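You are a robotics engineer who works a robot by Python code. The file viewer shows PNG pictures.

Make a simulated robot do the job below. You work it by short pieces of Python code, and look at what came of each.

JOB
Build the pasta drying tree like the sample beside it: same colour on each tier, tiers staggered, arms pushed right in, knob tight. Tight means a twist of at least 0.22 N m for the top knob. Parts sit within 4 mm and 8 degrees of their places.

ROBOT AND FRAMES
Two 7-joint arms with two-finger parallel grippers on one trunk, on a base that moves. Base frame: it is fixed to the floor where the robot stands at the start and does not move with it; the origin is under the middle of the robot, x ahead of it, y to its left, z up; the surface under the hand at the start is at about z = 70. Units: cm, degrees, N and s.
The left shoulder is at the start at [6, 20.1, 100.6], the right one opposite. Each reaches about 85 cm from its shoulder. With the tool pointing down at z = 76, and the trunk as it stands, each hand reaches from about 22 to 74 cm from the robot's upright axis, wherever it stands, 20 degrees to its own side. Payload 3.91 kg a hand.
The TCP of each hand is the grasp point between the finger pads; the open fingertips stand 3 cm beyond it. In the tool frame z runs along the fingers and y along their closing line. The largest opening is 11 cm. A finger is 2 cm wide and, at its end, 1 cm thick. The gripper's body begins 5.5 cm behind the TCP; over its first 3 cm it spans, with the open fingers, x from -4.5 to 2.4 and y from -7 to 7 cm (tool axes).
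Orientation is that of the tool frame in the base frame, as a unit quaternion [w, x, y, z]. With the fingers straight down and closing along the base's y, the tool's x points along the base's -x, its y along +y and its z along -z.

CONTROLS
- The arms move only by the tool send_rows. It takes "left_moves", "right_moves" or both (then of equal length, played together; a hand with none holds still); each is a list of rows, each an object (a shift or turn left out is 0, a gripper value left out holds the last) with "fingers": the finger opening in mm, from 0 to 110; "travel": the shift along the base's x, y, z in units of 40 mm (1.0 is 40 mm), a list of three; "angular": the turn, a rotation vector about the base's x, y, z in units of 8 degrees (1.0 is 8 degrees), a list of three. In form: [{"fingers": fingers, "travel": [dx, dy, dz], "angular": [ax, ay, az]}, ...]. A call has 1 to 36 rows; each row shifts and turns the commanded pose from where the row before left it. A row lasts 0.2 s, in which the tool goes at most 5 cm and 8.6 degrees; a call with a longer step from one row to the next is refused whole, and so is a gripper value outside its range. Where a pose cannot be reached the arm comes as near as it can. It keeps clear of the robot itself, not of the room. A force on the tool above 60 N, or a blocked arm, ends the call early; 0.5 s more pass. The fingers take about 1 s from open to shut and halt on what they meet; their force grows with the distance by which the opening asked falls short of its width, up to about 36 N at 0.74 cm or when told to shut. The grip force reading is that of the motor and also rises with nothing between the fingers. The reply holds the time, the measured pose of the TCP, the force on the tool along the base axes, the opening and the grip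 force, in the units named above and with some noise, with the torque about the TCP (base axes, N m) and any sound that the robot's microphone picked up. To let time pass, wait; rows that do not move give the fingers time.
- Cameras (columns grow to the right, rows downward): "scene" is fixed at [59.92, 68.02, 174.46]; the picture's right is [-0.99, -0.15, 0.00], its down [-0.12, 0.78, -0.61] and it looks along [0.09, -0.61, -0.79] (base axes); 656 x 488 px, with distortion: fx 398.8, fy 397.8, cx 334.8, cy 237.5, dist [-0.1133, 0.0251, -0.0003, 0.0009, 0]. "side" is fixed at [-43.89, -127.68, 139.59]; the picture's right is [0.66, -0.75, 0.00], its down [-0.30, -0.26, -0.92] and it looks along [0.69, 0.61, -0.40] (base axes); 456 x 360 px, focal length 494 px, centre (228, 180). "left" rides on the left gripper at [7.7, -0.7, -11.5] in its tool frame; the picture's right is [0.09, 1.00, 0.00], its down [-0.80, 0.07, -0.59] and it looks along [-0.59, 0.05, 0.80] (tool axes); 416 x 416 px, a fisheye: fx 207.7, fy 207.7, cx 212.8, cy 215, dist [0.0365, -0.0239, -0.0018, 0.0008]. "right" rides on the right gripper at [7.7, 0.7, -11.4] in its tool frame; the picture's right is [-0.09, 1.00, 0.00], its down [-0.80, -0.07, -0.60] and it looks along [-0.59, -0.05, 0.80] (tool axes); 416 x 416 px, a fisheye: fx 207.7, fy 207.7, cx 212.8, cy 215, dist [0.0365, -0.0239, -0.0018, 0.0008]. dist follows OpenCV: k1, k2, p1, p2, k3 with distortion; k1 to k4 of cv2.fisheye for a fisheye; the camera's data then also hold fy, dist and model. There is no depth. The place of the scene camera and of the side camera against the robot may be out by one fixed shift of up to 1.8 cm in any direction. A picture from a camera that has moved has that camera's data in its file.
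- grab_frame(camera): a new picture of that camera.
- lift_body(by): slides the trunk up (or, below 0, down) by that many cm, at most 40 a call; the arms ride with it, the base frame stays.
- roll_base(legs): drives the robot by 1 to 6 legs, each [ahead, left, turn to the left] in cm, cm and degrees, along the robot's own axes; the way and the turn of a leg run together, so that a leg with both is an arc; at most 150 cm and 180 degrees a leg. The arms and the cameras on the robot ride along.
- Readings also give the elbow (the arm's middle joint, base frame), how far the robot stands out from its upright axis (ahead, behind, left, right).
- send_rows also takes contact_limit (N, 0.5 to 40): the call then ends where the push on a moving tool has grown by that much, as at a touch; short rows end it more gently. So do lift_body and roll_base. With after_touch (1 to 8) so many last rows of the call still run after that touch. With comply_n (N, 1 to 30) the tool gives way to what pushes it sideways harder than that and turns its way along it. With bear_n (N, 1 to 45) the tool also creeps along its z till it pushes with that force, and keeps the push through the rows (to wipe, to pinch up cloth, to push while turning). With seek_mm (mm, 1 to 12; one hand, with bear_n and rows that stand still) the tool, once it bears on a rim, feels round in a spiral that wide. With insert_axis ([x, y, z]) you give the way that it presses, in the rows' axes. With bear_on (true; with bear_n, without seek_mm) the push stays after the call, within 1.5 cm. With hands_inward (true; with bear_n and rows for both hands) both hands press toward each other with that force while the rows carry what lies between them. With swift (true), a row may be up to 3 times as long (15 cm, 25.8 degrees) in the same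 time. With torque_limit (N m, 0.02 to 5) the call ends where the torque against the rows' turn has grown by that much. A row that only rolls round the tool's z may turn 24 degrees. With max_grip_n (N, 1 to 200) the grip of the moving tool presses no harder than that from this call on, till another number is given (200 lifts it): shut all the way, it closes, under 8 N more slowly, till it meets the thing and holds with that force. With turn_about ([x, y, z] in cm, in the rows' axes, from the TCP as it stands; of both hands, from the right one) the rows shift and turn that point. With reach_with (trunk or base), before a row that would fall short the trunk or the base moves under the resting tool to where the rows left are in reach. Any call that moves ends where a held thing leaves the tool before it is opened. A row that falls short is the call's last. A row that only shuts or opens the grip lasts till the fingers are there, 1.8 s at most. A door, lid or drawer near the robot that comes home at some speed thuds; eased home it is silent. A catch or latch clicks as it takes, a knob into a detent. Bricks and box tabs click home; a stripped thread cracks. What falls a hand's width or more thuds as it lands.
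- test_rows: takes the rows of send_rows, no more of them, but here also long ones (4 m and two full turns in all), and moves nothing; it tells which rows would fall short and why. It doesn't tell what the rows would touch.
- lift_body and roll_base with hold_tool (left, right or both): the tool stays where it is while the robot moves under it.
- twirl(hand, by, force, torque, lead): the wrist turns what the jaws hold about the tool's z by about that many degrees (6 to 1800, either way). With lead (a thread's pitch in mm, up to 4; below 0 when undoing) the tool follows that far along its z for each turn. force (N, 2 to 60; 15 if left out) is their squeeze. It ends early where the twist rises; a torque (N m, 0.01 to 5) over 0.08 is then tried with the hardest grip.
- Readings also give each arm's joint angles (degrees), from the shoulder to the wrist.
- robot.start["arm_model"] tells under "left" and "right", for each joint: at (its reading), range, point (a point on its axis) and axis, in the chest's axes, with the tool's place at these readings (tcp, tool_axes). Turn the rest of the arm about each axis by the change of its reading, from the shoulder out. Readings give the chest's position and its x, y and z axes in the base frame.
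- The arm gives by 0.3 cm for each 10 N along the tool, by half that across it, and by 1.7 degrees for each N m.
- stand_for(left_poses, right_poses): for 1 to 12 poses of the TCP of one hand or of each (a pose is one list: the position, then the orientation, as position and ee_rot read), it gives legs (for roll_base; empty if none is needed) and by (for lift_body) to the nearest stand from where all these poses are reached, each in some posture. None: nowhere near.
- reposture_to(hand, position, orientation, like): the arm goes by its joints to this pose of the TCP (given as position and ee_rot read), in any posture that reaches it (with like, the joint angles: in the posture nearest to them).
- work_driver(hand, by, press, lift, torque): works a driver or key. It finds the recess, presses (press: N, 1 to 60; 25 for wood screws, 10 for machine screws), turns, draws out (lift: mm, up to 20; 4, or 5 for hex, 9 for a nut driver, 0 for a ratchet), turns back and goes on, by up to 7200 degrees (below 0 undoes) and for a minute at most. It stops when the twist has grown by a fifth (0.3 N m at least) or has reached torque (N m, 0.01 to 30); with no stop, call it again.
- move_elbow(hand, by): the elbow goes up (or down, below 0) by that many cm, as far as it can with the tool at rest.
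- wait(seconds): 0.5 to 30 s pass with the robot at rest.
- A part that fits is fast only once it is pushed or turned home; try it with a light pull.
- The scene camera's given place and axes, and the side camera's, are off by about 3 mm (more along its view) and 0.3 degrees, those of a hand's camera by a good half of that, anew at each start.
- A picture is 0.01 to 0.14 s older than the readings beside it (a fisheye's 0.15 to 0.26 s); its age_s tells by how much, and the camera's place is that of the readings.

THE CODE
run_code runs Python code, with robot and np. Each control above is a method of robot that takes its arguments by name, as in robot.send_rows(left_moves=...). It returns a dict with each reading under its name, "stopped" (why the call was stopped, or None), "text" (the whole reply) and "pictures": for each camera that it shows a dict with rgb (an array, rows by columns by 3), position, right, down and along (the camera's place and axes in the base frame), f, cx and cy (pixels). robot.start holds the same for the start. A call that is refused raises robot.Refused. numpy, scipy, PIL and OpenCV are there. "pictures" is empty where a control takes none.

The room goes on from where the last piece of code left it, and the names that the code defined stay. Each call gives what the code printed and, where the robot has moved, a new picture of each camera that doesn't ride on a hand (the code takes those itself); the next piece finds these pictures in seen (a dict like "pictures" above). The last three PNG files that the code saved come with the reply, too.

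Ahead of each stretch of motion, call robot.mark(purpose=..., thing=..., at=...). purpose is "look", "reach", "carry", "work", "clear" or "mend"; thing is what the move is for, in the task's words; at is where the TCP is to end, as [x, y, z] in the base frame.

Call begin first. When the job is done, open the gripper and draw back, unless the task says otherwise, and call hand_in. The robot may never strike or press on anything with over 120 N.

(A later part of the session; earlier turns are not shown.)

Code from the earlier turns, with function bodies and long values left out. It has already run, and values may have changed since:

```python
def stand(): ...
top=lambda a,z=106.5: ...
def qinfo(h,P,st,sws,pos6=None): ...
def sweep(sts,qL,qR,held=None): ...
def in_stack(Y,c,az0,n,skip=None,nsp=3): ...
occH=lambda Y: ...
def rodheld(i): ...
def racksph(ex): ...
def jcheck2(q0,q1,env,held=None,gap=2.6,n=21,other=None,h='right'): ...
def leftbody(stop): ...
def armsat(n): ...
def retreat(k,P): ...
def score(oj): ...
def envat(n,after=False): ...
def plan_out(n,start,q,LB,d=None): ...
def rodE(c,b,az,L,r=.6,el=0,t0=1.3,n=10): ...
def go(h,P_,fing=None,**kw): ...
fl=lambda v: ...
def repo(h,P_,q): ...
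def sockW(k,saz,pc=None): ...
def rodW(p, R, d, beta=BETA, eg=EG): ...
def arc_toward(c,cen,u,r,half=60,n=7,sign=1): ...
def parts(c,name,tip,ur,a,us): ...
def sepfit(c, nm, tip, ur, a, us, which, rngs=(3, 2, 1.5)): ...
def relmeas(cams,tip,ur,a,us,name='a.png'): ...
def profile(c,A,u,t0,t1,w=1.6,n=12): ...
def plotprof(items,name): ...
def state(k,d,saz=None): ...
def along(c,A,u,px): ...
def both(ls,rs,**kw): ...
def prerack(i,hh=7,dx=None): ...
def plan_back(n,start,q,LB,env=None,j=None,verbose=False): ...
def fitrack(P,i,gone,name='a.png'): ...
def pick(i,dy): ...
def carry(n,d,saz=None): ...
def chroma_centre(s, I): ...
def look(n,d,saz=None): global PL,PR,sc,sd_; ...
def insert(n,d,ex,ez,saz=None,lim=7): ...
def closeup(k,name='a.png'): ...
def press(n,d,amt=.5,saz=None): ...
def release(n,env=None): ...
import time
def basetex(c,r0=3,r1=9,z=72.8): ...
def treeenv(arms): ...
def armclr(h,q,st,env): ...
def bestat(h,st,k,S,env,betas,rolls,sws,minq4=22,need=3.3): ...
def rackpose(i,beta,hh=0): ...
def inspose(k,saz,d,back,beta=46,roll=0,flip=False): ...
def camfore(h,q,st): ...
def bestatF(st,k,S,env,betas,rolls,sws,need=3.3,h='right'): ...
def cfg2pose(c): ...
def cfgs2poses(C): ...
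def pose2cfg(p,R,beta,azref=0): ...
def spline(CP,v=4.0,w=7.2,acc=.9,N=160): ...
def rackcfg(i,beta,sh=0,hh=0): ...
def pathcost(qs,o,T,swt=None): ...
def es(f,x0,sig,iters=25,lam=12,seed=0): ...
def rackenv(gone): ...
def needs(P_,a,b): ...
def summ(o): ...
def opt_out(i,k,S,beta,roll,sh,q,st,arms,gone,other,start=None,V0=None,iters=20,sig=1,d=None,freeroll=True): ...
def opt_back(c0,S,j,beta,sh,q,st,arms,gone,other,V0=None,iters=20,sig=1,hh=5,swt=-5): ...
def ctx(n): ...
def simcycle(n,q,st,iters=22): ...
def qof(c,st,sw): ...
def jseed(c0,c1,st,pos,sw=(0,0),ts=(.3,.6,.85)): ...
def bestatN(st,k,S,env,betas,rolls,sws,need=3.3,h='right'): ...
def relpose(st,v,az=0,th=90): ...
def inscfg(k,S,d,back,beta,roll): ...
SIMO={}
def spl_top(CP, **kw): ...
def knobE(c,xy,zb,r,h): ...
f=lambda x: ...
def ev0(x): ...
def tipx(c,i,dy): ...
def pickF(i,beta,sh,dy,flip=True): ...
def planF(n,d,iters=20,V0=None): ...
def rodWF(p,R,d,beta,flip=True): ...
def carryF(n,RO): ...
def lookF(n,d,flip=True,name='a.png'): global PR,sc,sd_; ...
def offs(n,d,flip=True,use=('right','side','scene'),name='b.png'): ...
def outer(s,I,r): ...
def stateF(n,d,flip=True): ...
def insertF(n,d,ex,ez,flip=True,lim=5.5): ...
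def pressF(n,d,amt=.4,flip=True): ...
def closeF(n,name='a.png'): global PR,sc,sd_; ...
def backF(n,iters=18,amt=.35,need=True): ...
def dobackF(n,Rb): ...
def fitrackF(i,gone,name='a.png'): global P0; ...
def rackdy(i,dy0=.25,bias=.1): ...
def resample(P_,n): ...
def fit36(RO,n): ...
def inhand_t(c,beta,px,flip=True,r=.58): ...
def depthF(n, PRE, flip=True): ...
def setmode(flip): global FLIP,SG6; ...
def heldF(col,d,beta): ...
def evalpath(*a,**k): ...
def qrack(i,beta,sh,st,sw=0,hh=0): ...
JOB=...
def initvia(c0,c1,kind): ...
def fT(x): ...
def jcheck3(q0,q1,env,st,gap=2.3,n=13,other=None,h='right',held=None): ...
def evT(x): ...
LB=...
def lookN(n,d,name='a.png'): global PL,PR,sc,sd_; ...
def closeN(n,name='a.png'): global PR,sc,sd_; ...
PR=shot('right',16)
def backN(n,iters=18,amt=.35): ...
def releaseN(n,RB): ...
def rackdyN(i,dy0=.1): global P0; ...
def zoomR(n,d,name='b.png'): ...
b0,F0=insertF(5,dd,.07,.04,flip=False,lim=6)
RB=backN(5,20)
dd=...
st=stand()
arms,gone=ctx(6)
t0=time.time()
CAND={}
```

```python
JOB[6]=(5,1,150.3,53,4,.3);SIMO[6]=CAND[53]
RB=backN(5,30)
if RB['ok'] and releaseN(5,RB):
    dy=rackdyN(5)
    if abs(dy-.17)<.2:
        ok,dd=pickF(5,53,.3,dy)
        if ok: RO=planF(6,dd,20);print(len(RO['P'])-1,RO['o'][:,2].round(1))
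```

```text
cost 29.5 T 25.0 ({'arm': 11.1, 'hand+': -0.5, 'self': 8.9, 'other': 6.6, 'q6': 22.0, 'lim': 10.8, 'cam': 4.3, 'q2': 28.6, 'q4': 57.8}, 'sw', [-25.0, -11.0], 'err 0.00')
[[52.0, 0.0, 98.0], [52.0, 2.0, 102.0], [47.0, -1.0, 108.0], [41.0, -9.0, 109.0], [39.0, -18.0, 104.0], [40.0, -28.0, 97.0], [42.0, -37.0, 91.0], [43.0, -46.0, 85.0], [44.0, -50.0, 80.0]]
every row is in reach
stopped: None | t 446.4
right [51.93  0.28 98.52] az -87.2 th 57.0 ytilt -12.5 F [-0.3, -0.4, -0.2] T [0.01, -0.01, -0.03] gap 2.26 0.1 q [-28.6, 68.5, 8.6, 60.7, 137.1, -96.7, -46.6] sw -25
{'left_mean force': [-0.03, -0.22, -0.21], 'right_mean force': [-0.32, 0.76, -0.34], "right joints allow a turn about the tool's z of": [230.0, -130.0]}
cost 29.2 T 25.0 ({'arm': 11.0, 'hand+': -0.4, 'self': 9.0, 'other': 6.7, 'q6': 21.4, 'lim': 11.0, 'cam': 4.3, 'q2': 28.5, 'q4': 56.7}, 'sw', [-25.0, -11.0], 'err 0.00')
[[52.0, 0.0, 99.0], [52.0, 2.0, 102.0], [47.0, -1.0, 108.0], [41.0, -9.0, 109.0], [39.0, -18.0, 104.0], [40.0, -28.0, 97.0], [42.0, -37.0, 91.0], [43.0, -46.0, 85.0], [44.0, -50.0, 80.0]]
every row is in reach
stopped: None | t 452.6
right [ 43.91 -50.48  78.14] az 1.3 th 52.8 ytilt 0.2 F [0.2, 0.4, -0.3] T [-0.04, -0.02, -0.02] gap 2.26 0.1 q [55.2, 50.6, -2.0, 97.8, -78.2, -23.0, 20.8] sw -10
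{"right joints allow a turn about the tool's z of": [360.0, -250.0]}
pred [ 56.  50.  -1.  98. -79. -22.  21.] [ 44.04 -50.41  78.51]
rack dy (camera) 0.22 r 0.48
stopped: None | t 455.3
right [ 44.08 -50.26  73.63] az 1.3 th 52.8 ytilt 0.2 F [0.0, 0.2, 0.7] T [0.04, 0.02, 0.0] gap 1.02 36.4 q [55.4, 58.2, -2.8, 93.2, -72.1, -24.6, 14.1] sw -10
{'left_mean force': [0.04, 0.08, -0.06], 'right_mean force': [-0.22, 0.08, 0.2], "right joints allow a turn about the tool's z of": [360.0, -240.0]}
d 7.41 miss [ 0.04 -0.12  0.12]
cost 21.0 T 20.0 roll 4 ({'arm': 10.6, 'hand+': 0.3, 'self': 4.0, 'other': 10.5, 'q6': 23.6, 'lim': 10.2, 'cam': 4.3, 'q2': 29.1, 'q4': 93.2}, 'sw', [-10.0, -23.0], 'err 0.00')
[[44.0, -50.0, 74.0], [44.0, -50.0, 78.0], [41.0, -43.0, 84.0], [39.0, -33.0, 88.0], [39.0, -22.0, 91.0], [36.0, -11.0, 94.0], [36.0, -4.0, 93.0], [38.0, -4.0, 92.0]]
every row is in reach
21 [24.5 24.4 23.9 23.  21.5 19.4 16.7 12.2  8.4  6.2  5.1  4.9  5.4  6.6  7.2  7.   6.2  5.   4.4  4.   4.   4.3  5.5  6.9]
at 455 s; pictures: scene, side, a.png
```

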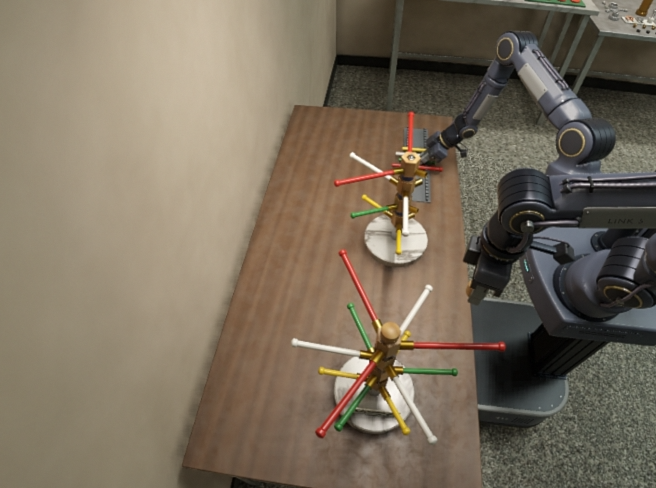

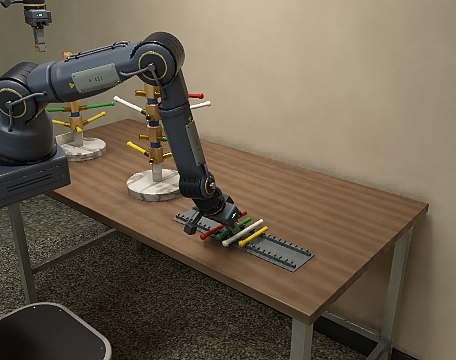

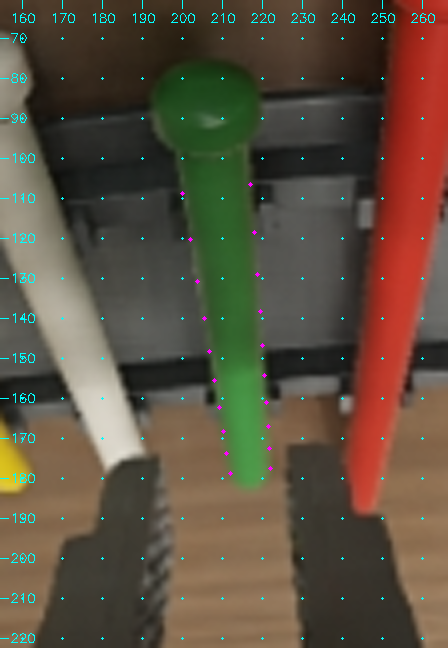

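```python
if fit36(RO,6):
    r=carryF(6,RO);lookN(6,dd);zoomR(6,dd);PRE=PR;tot=offs(6,dd,False,use=('side','scene'),name='c.png')
```

```text
[3.82 6.72] every row is in reach
stopped: None | t 460.5
right [37.69 -3.54 92.21] az -28.9 th 63.4 ytilt -4.9 F [-0.1, 0.7, -0.3] T [0.0, 0.0, -0.01] gap 1.02 35.6 q [-33.1, 48.6, 9.7, 123.5, 103.5, -50.8, -43.6] sw -22
{"right joints allow a turn about the tool's z of": [260.0, -130.0]}
pred q [-32.  49.  11. 123. 102. -51. -43.]
nominal back 6.12 off [-0.01 -0.   -0.01] angle 0.1
side dir (side,up) [ 0.29 -0.96] rod 0.20 sock -0.02
scene dir (side,up) [0.73 0.68] rod 0.19 sock 0.20
nominal [ 0.01 -0.02] total offset (side,up) [ 0.08 -0.14]
at 461 s; pictures: scene, side, a.png, b.png, c.png
```

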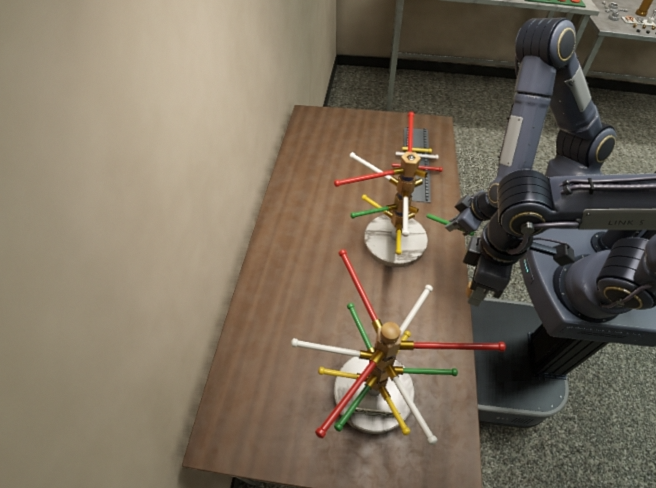

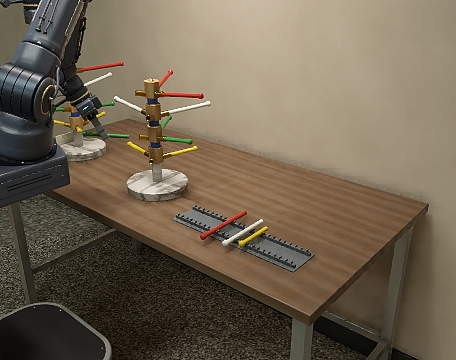

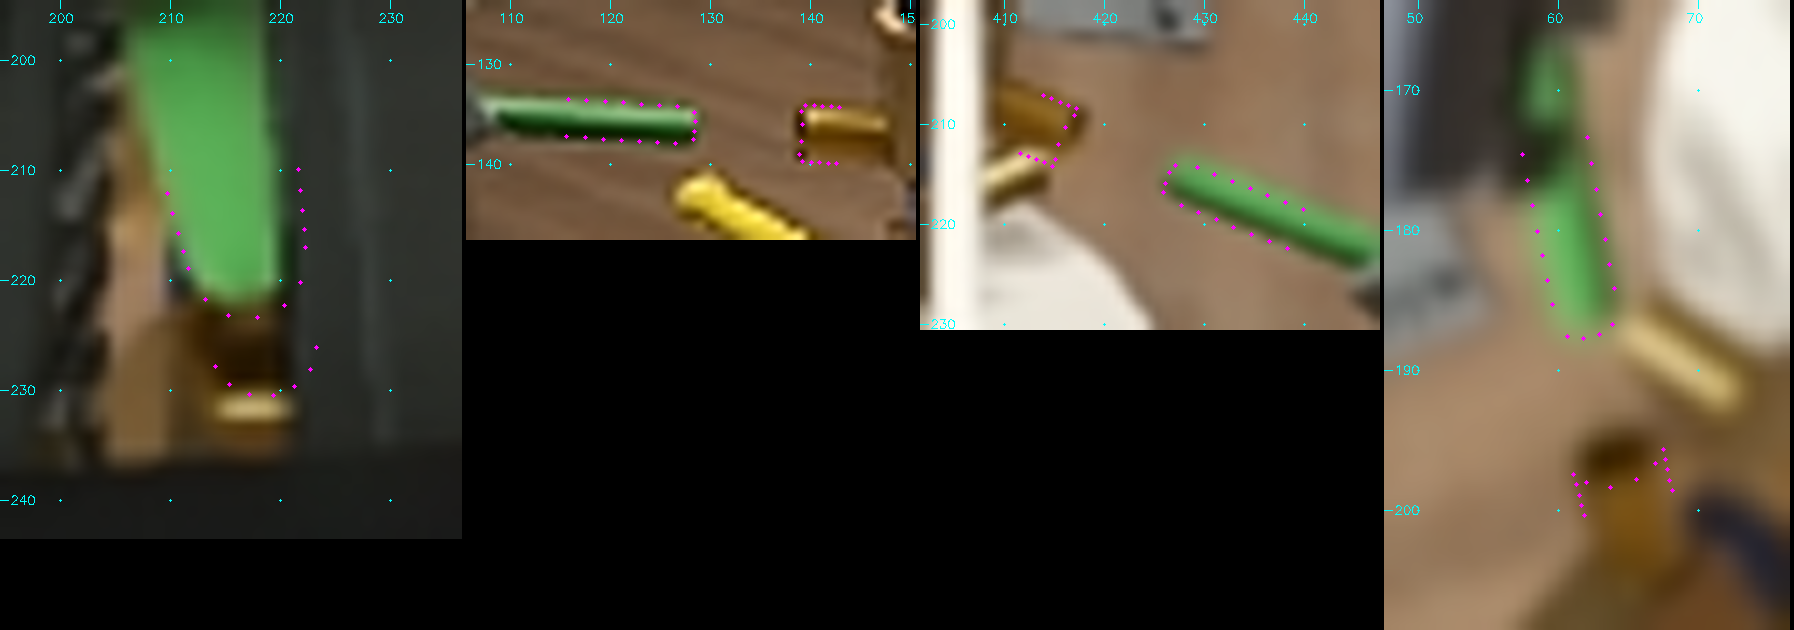

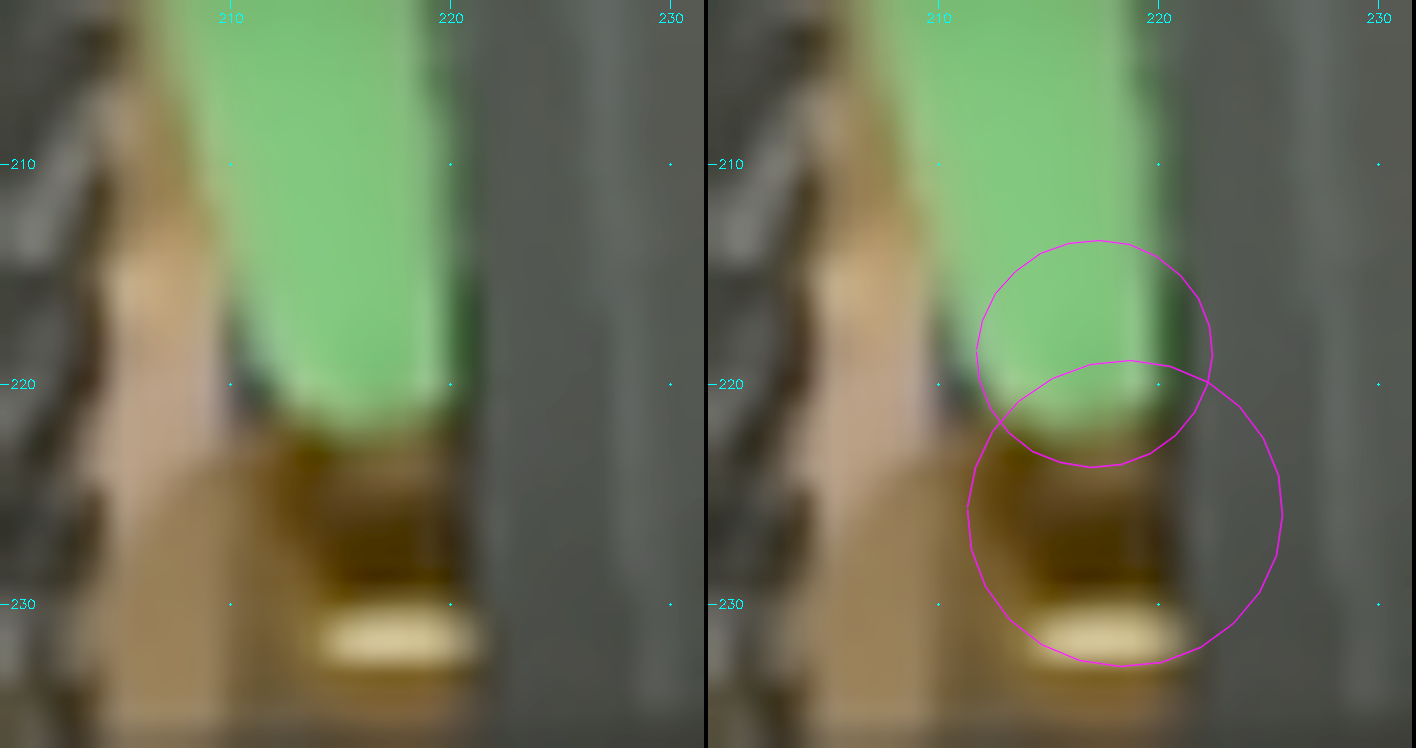

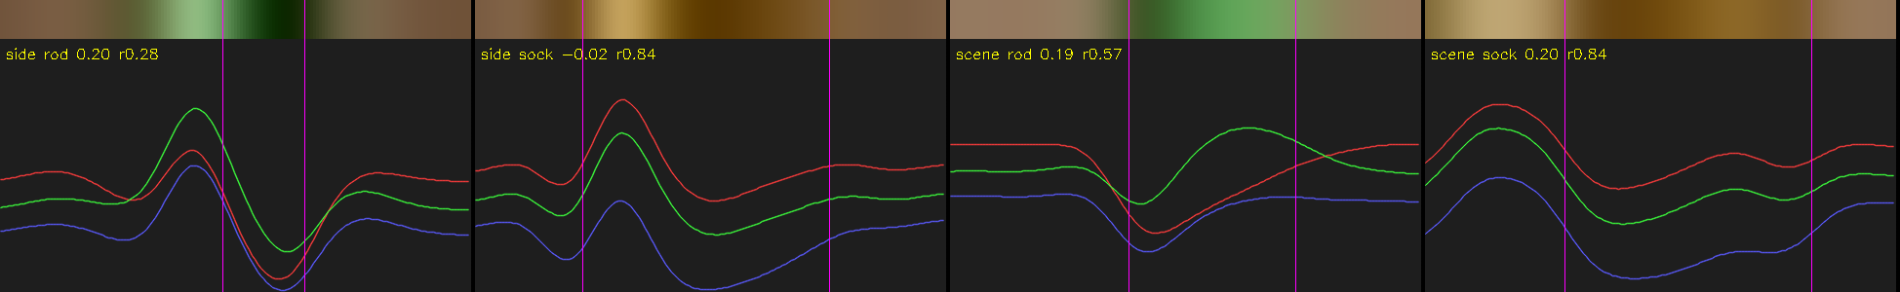

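```python
b0,F0=insertF(6,dd,-.04,.09,flip=False,lim=6)
if b0<.7: print(pressF(6,dd,.35,False))
closeN(6)
if b0<.7: RB=backN(6,25)
```

```text
stopped: stopped in row 18 (right hand): the force on the tool changed by as much as was asked; the commanded pose now lies on the row's line, as far along as the tool got | t 465.2
right [42.74 -6.45 91.33] az -28.9 th 63.4 ytilt -4.8 F [-1.1, 1.7, 1.3] T [-0.02, -0.07, 0.04] gap 1.02 36.4 q [-26.4, 48.9, 6.0, 119.2, 99.6, -47.6, -50.7] sw -22
{"right joints allow a turn about the tool's z of": [270.0, -120.0], 'stopped in row 18 (right hand)': "the force on the tool changed by as much as was asked; the commanded pose now lies on the row's line, as far along as the tool got"}
back 0.23 side 0.03 up 0.17 | F along 2.0 side -0.9 up 1.0
stopped: None | t 466.0
right [42.77 -6.45 91.34] az -28.9 th 63.5 ytilt -4.9 F [-6.4, 4.1, 4.8] T [-0.06, -0.13, -0.03] gap 1.02 35.5 q [-26.2, 49.0, 6.0, 118.9, 99.8, -47.5, -51.1] sw -22
{'left_mean force': [0.29, -0.07, -0.57], 'right_mean force': [-8.12, 4.34, 4.29], "right joints allow a turn about the tool's z of": [270.0, -120.0]}
back 0.21 side 0.02 up 0.16 | F along 8.3 side -0.4 up 3.4
(np.float64(0.21243737776615454), np.float64(8.332411371280953))
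cost 20.6 T 18.6 ({'arm': 10.6, 'hand+': -0.2, 'self': 7.0, 'other': 14.1, 'q6': 30.5, 'lim': 9.9, 'cam': 4.3, 'q2': 23.6, 'q4': 104.1}, 'sw', [-22.0, -12.0], 'err 0.00')
[[43.0, -6.0, 91.0], [41.0, -6.0, 95.0], [40.0, -12.0, 97.0], [40.0, -23.0, 94.0], [41.0, -33.0, 88.0], [43.0, -43.0, 83.0], [44.0, -47.0, 79.0]]
every row is in reach
at 466 s; pictures: scene, side, a.png
```

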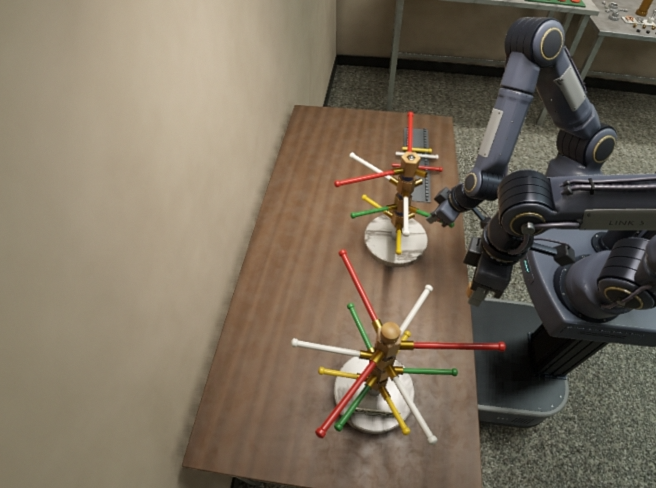

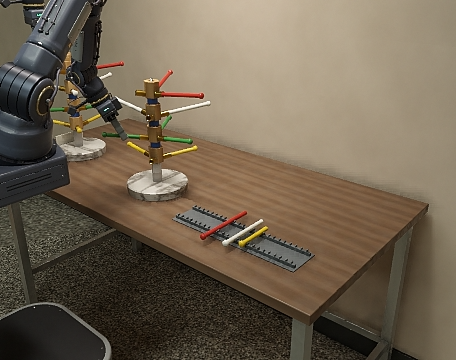

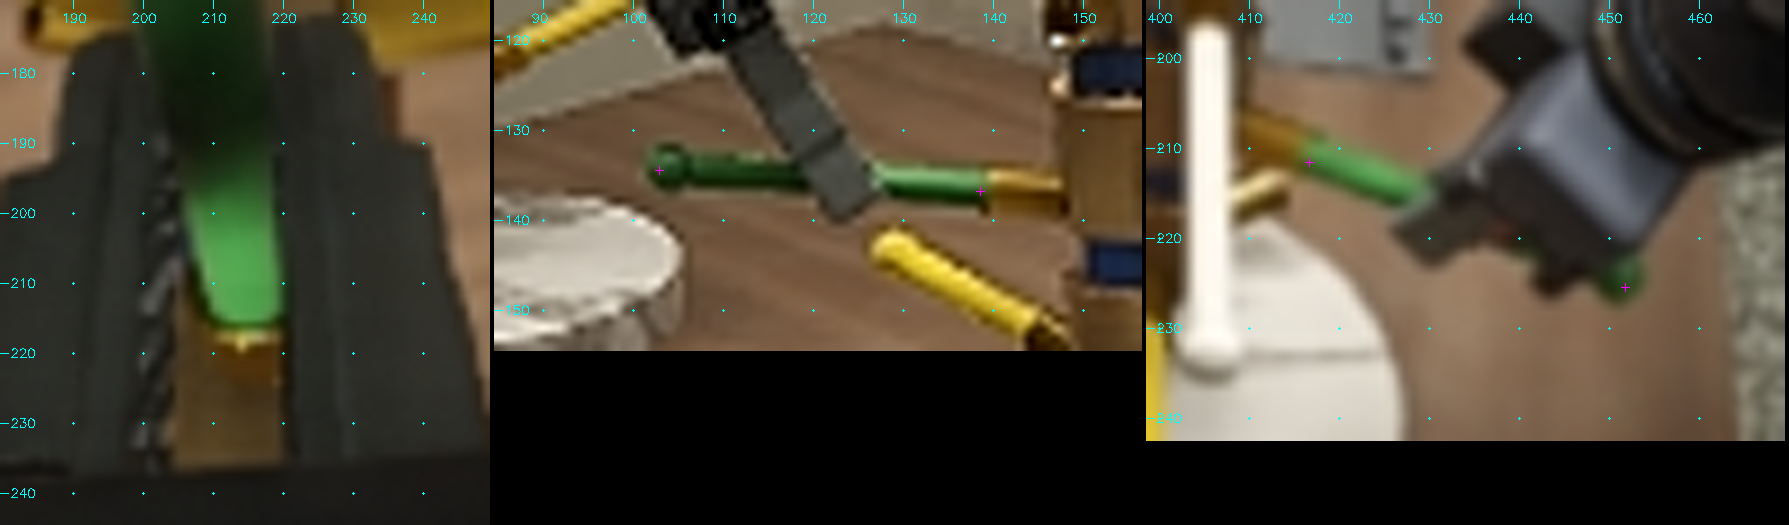

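```python
def okplan(RO):
    m=RO['o'][:,:9].min(0);return m[0]>4.8 and m[1]>-.6 and m[2]>3.3 and m[3]>5 and m[4]>17
if RB['ok'] and releaseN(6,RB):
    dy=rackdyN(4)
    if abs(dy-.17)<.22:
        ok,dd=pickF(4,46,.3,dy)
        if ok:
            RO=planF(7,dd,22)
            if okplan(RO) and fit36(RO,7):
                r=carryF(7,RO);lookN(7,dd);zoomR(7,dd);PRE=PR;tot=offs(7,dd,False,use=('side','scene'),name='c.png')
```

```text
stopped: None | t 467.6
right [42.73 -6.44 91.32] az -28.8 th 63.6 ytilt -4.8 F [0.1, -0.2, -0.6] T [0.01, -0.04, -0.01] gap 2.34 0.0 q [-26.3, 48.9, 6.1, 119.1, 99.9, -47.6, -51.1] sw -22
{'left_mean force': [-0.15, 0.4, 0.03], 'right_mean force': [-0.22, 0.2, 0.21], "right joints allow a turn about the tool's z of": [270.0, -120.0]}
cost 20.9 T 18.6 ({'arm': 10.6, 'hand+': -0.2, 'self': 6.9, 'other': 14.2, 'q6': 30.6, 'lim': 9.8, 'cam': 4.4, 'q2': 23.6, 'q4': 104.3}, 'sw', [-22.0, -12.0], 'err 0.00')
[[43.0, -6.0, 91.0], [41.0, -6.0, 95.0], [40.0, -12.0, 97.0], [40.0, -23.0, 94.0], [41.0, -33.0, 88.0], [43.0, -43.0, 83.0], [44.0, -47.0, 79.0]]
every row is in reach
stopped: None | t 471.9
right [ 44.04 -47.35  78.27] az 1.0 th 45.7 ytilt 0.4 F [0.7, -0.3, -0.8] T [0.0, 0.02, 0.0] gap 2.34 0.0 q [58.0, 52.5, 1.5, 103.5, -61.4, -30.7, 0.9] sw -13
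{"right joints allow a turn about the tool's z of": [360.0, -240.0]}
pred [ 56.  52.  -1. 104. -61. -32.   1.] [ 43.78 -47.    78.35]
rack dy (camera) 0.16 r 0.56
stopped: None | t 475.2
right [ 43.77 -46.82  73.38] az 1.4 th 46.3 ytilt -0.1 F [-0.7, -0.5, 0.4] T [-0.02, 0.0, 0.02] gap 1.03 36.6 q [57.7, 60.4, -0.3, 99.0, -58.1, -33.2, -3.9] sw -12
{'left_mean force': [-0.03, -0.25, -0.22], 'right_mean force': [-0.17, -0.21, 0.08], "right joints allow a turn about the tool's z of": [360.0, -240.0]}
d 9.93 miss [-0.01 -0.03  0.03]
cost 21.8 T 21.0 roll -1 ({'arm': 14.0, 'hand+': 0.2, 'self': 8.3, 'other': 9.7, 'q6': 31.9, 'lim': 9.9, 'cam': 4.4, 'q2': 18.3, 'q4': 99.0}, 'sw', [-12.0, -22.0], 'err 0.00')
[[44.0, -47.0, 73.0], [44.0, -46.0, 78.0], [43.0, -40.0, 86.0], [42.0, -32.0, 94.0], [40.0, -22.0, 100.0], [35.0, -12.0, 103.0], [33.0, -4.0, 106.0], [35.0, -2.0, 107.0]]
every row is in reach
[3.82 5.62] every row is in reach
stopped: None | t 480.6
right [ 35.46  -2.33 106.47] az -30.1 th 56.4 ytilt 0.7 F [0.0, -0.3, 0.0] T [-0.01, -0.02, 0.03] gap 1.03 35.9 q [-39.3, 27.1, 19.2, 123.9, 119.2, -66.1, -53.1] sw -21
{"right joints allow a turn about the tool's z of": [260.0, -120.0]}
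pred q [-39.  27.  19. 124. 119. -66. -54.]
nominal back 5.97 off [ 0.01  0.05 -0.05] angle 0.3
side dir (side,up) [ 0.21 -0.98] rod -0.05 sock -0.21
scene dir (side,up) [0.67 0.74] rod 0.33 sock 0.31
nominal [-0.05 -0.05] total offset (side,up) [ 0.02 -0.13]
at 481 s; pictures: scene, side, a.png, b.png, c.png
```

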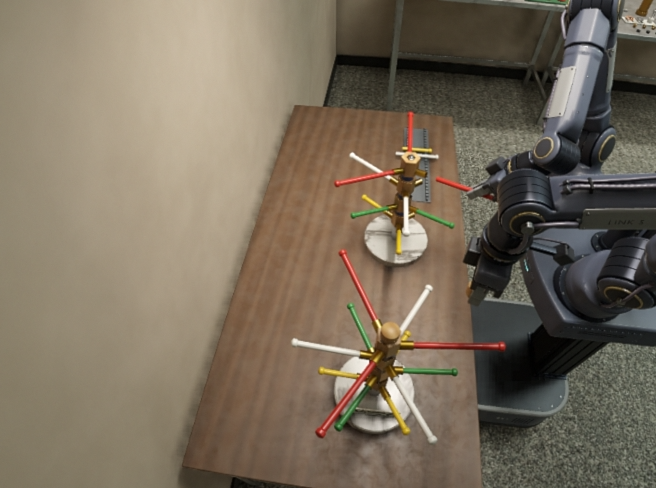

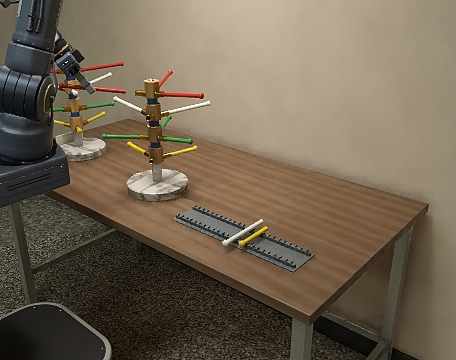

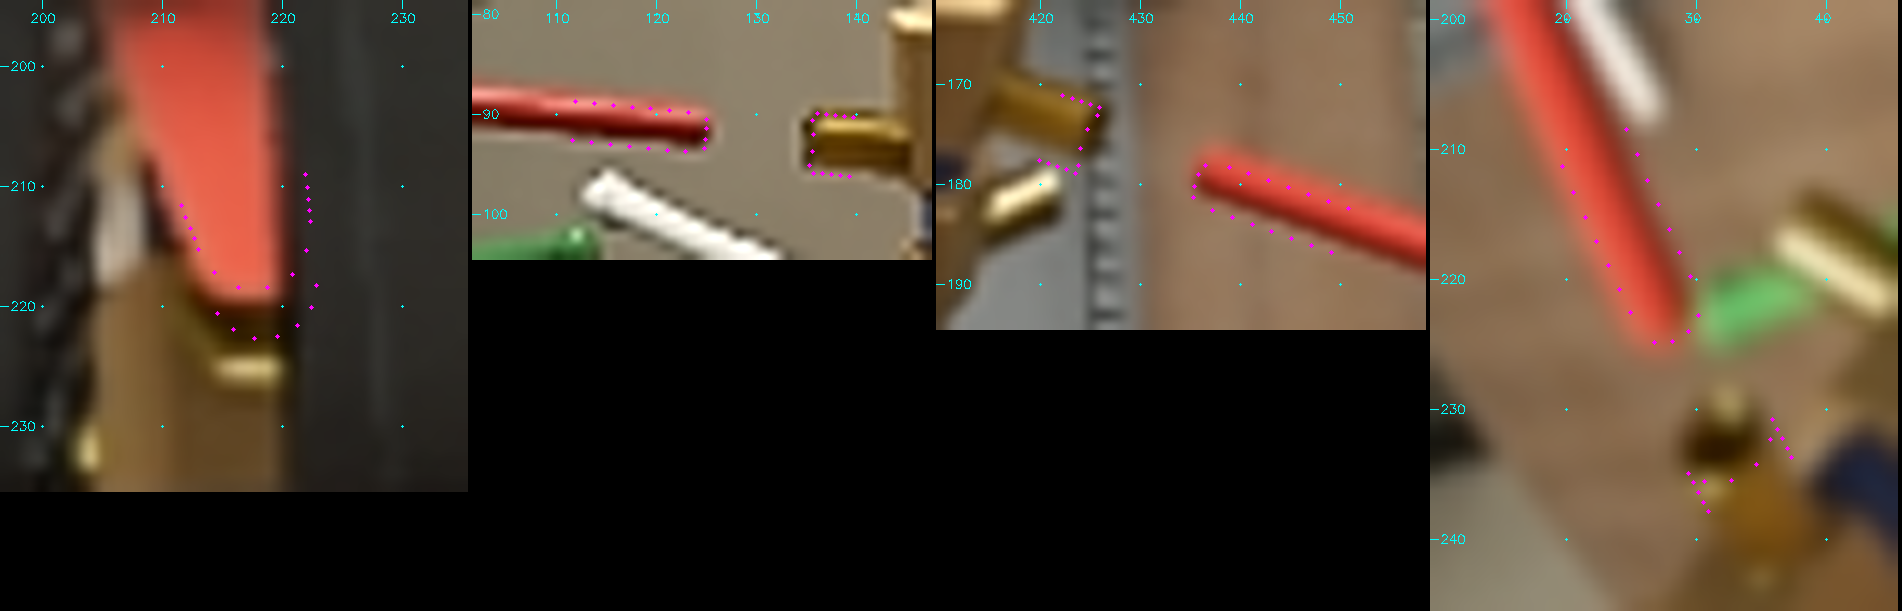

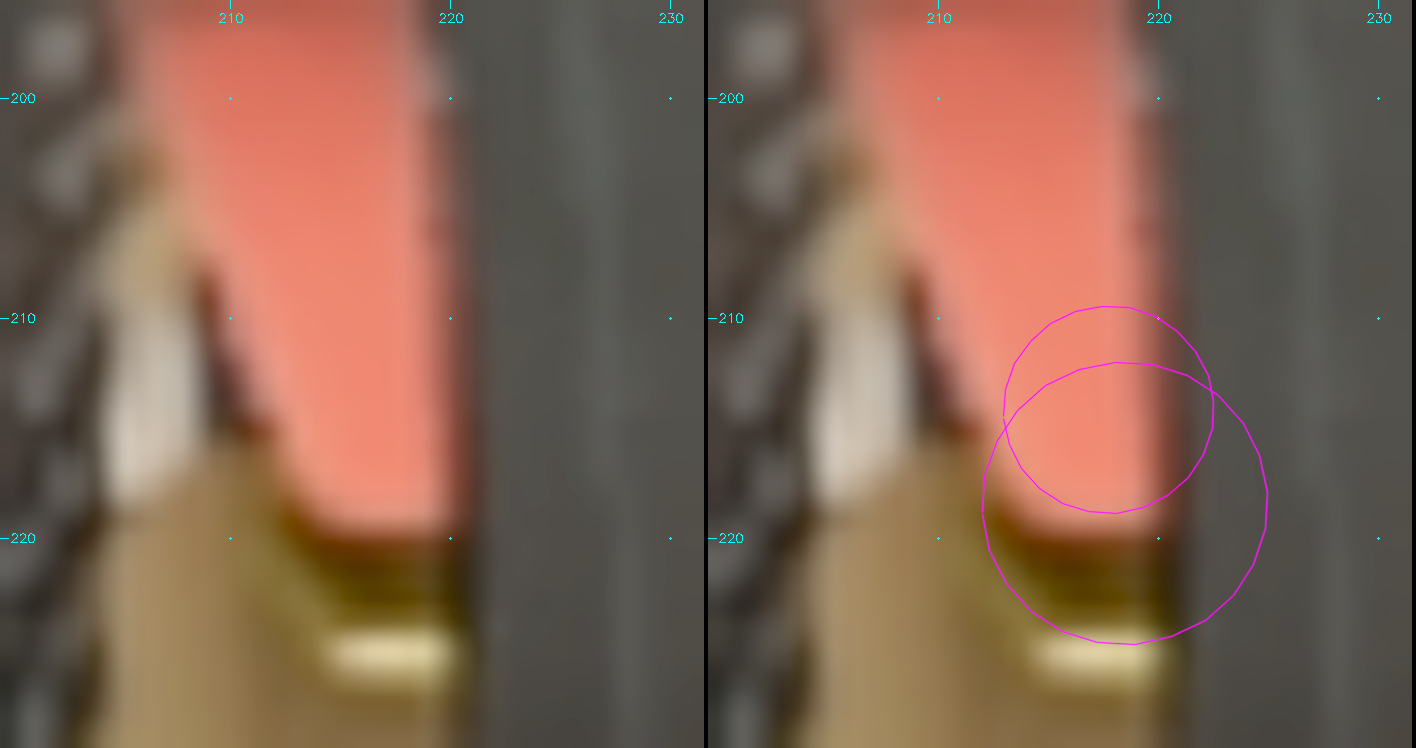

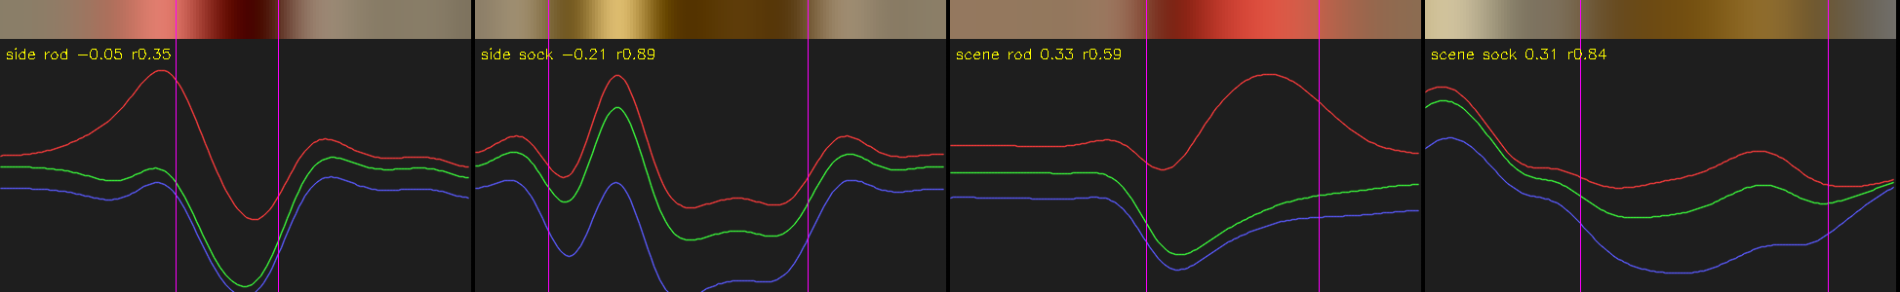

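```python
dd+=.05
b0,F0=insertF(7,dd,.06,.07,flip=False,lim=4.8)
if b0<.7: print(pressF(7,dd,.28,False))
closeN(7)
if b0<.7: RB=backN(7,25)
```

```text
stopped: stopped in row 19 (right hand): the force on the tool changed by as much as was asked; the commanded pose now lies on the row's line, as far along as the tool got | t 485.5
right [ 40.26  -5.09 105.54] az -30.0 th 56.6 ytilt 0.7 F [-1.6, 2.2, -0.7] T [0.09, 0.14, 0.05] gap 1.03 36.1 q [-32.0, 27.2, 15.2, 122.3, 113.8, -60.8, -59.2] sw -22
{"right joints allow a turn about the tool's z of": [240.0, -110.0], 'stopped in row 19 (right hand)': "the force on the tool changed by as much as was asked; the commanded pose now lies on the row's line, as far along as the tool got"}
back 0.30 side -0.04 up -0.03 | F along 2.3 side -1.1 up -1.1
stopped: None | t 486.3
right [ 40.28  -5.07 105.52] az -30.2 th 56.5 ytilt 0.6 F [-5.4, 1.8, 0.2] T [-0.01, 0.1, -0.05] gap 1.03 36.4 q [-32.0, 27.4, 15.2, 122.2, 113.7, -60.8, -59.2] sw -22
{'left_mean force': [0.29, 0.13, -0.14], 'right_mean force': [-6.19, 2.27, 0.02], "right joints allow a turn about the tool's z of": [240.0, -110.0]}
back 0.29 side -0.04 up -0.02 | F along 5.5 side 1.1 up -0.8
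(np.float64(0.2874565968564901), np.float64(5.5268284010317466))
cost 26.9 T 23.0 ({'arm': 11.9, 'hand+': -0.3, 'self': 9.9, 'other': 14.2, 'q6': 25.8, 'lim': 12.1, 'cam': 4.3, 'q2': 14.6, 'q4': 85.3}, 'sw', [-22.0, -12.0], 'err 0.00')
[[40.0, -5.0, 106.0], [39.0, -5.0, 109.0], [41.0, -10.0, 111.0], [43.0, -20.0, 107.0], [43.0, -29.0, 100.0], [43.0, -37.0, 92.0], [43.0, -47.0, 86.0], [44.0, -55.0, 81.0], [44.0, -57.0, 78.0]]
every row is in reach
at 486 s; pictures: scene, side, a.png
```

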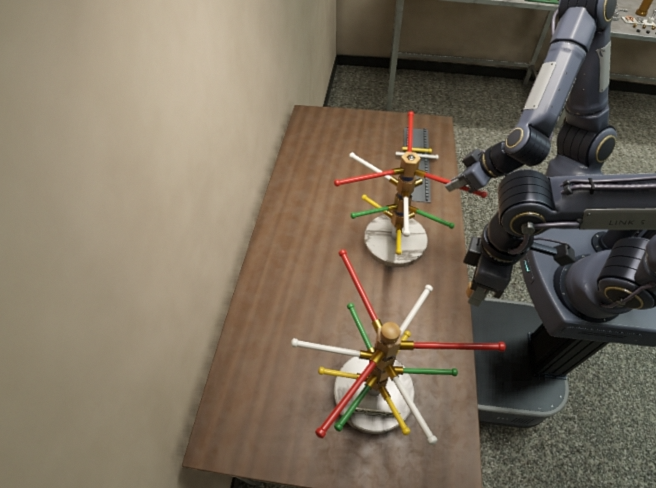

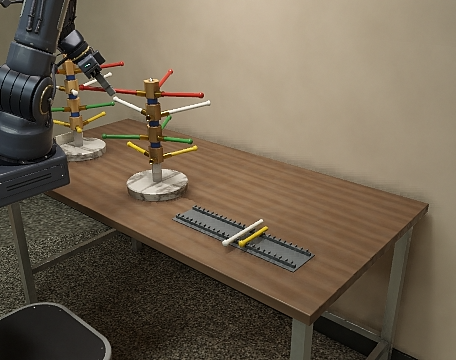

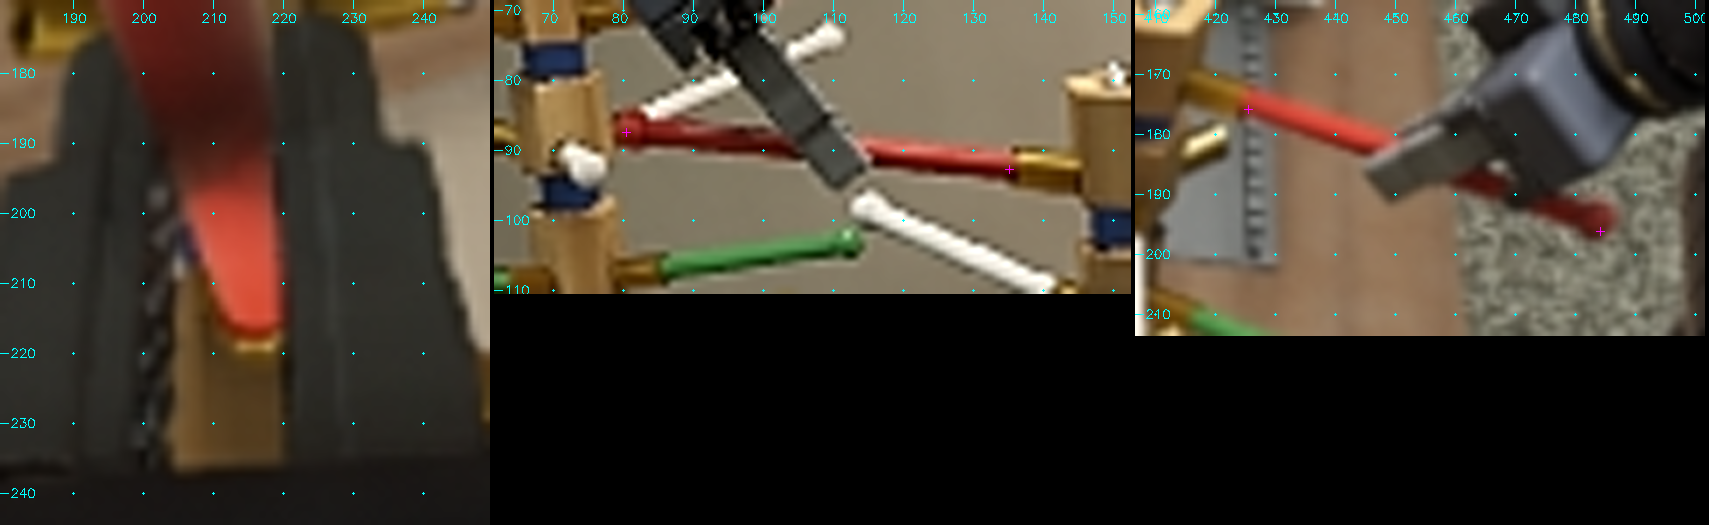

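```python
if RB['ok'] and releaseN(7,RB):
    dy=rackdyN(7)
    if abs(dy-.2)<.22:
        ok,dd=pickF(7,46,.3,dy)
        if ok:
            RO=planF(8,dd,25)
            if okplan(RO) and fit36(RO,8):
                r=carryF(8,RO);lookN(8,dd);zoomR(8,dd);PRE=PR;tot=offs(8,dd,False,use=('scene',),name='c.png')
```

```text
stopped: None | t 488.4
right [ 40.22  -5.13 105.54] az -30.1 th 56.7 ytilt 0.5 F [0.1, 0.4, -0.9] T [-0.02, 0.0, -0.01] gap 2.31 0.0 q [-32.0, 27.2, 15.3, 122.2, 114.0, -60.8, -59.4] sw -22
{'left_mean force': [0.26, -0.12, -0.3], 'right_mean force': [-0.69, 0.44, -0.22], "right joints allow a turn about the tool's z of": [240.0, -110.0]}
cost 26.9 T 23.0 ({'arm': 11.9, 'hand+': -0.4, 'self': 9.8, 'other': 14.3, 'q6': 26.2, 'lim': 11.9, 'cam': 4.3, 'q2': 14.5, 'q4': 85.8}, 'sw', [-22.0, -12.0], 'err 0.00')
[[40.0, -5.0, 106.0], [39.0, -5.0, 109.0], [41.0, -10.0, 111.0], [43.0, -20.0, 107.0], [43.0, -29.0, 100.0], [43.0, -37.0, 92.0], [43.0, -47.0, 86.0], [44.0, -55.0, 81.0], [44.0, -57.0, 78.0]]
every row is in reach
stopped: None | t 494.1
right [ 44.36 -57.41  78.16] az 1.2 th 45.7 ytilt -0.0 F [0.3, -0.2, 0.1] T [-0.02, 0.01, 0.04] gap 2.31 0.1 q [63.6, 54.9, 1.2, 85.0, -94.6, -30.6, 33.1] sw -11
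{"right joints allow a turn about the tool's z of": [140.0, -250.0]}
pred [ 65.  55.   3.  86. -95. -29.  33.] [ 43.99 -57.15  78.35]
rack dy (camera) -0.08 r 0.56
at 495 s; pictures: scene, side, a.png
```

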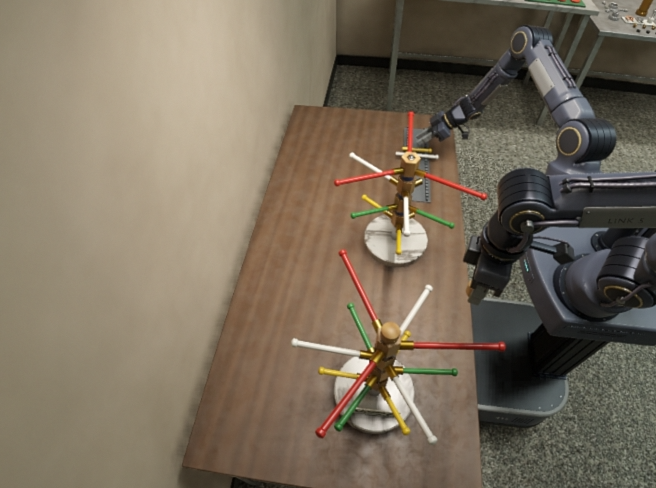

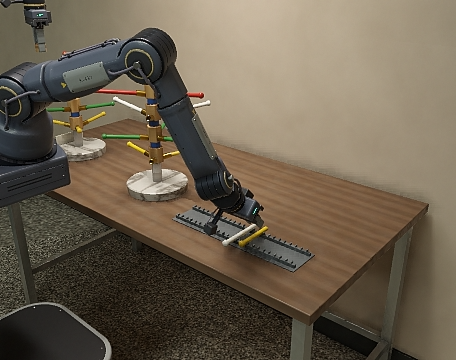

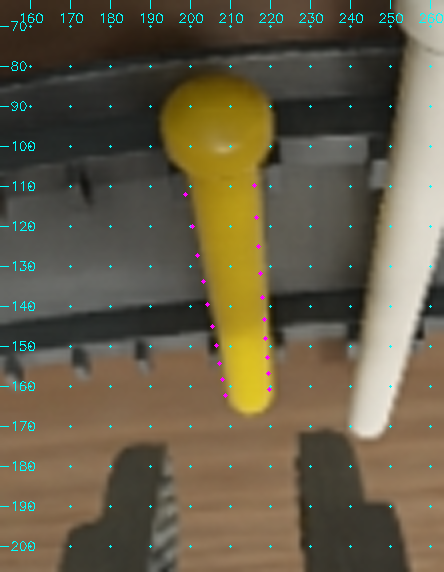

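```python
ok,dd=pickF(7,46,.3,.08)
if ok:
    RO=planF(8,dd,25)
    if okplan(RO) and fit36(RO,8):
        r=carryF(8,RO);lookN(8,dd);zoomR(8,dd);PRE=PR;tot=offs(8,dd,False,use=('scene',),name='c.png')
```

```text
stopped: None | t 496.8
right [ 44.06 -56.92  73.47] az 1.4 th 45.8 ytilt 0.2 F [0.4, 0.4, 1.0] T [0.03, -0.04, 0.0] gap 1.07 35.8 q [65.8, 61.8, 3.2, 80.8, -92.7, -29.8, 28.3] sw -13
{'left_mean force': [-0.12, -0.27, -0.33], 'right_mean force': [0.35, -0.03, -0.02], "right joints allow a turn about the tool's z of": [140.0, -240.0]}
d 6.12 miss [0.07 0.15 0.12]
cost 16.1 T 16.0 roll -0 ({'arm': 11.1, 'hand+': 0.1, 'self': 6.5, 'other': 14.3, 'q6': 26.6, 'lim': 12.8, 'cam': 4.4, 'q2': 40.4, 'q4': 80.8}, 'sw', [-13.0, -20.0], 'err 0.00')
[[44.0, -57.0, 73.0], [44.0, -56.0, 78.0], [43.0, -50.0, 82.0], [41.0, -39.0, 84.0], [38.0, -28.0, 85.0], [38.0, -21.0, 85.0]]
every row is in reach
[3.77 5.61] every row is in reach
stopped: None | t 501.2
right [ 38.68 -19.41  84.91] az 30.0 th 56.3 ytilt -0.1 F [0.2, -0.1, 0.4] T [-0.01, 0.02, 0.0] gap 1.07 36.1 q [20.2, 44.3, -3.3, 138.0, -21.8, -31.8, -35.6] sw -18
{"right joints allow a turn about the tool's z of": [340.0, -230.0]}
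pred q [ 21.  44.  -2. 137. -21. -30. -37.]
nominal back 6.06 off [ 0.02 -0.02  0.05] angle 0.3
scene dir (side,up) [0.84 0.54] rod -0.08 sock 0.26
nominal [0.03 0.05] total offset (side,up) [-0.16 -0.07]
at 502 s; pictures: scene, side, a.png, b.png, c.png
```

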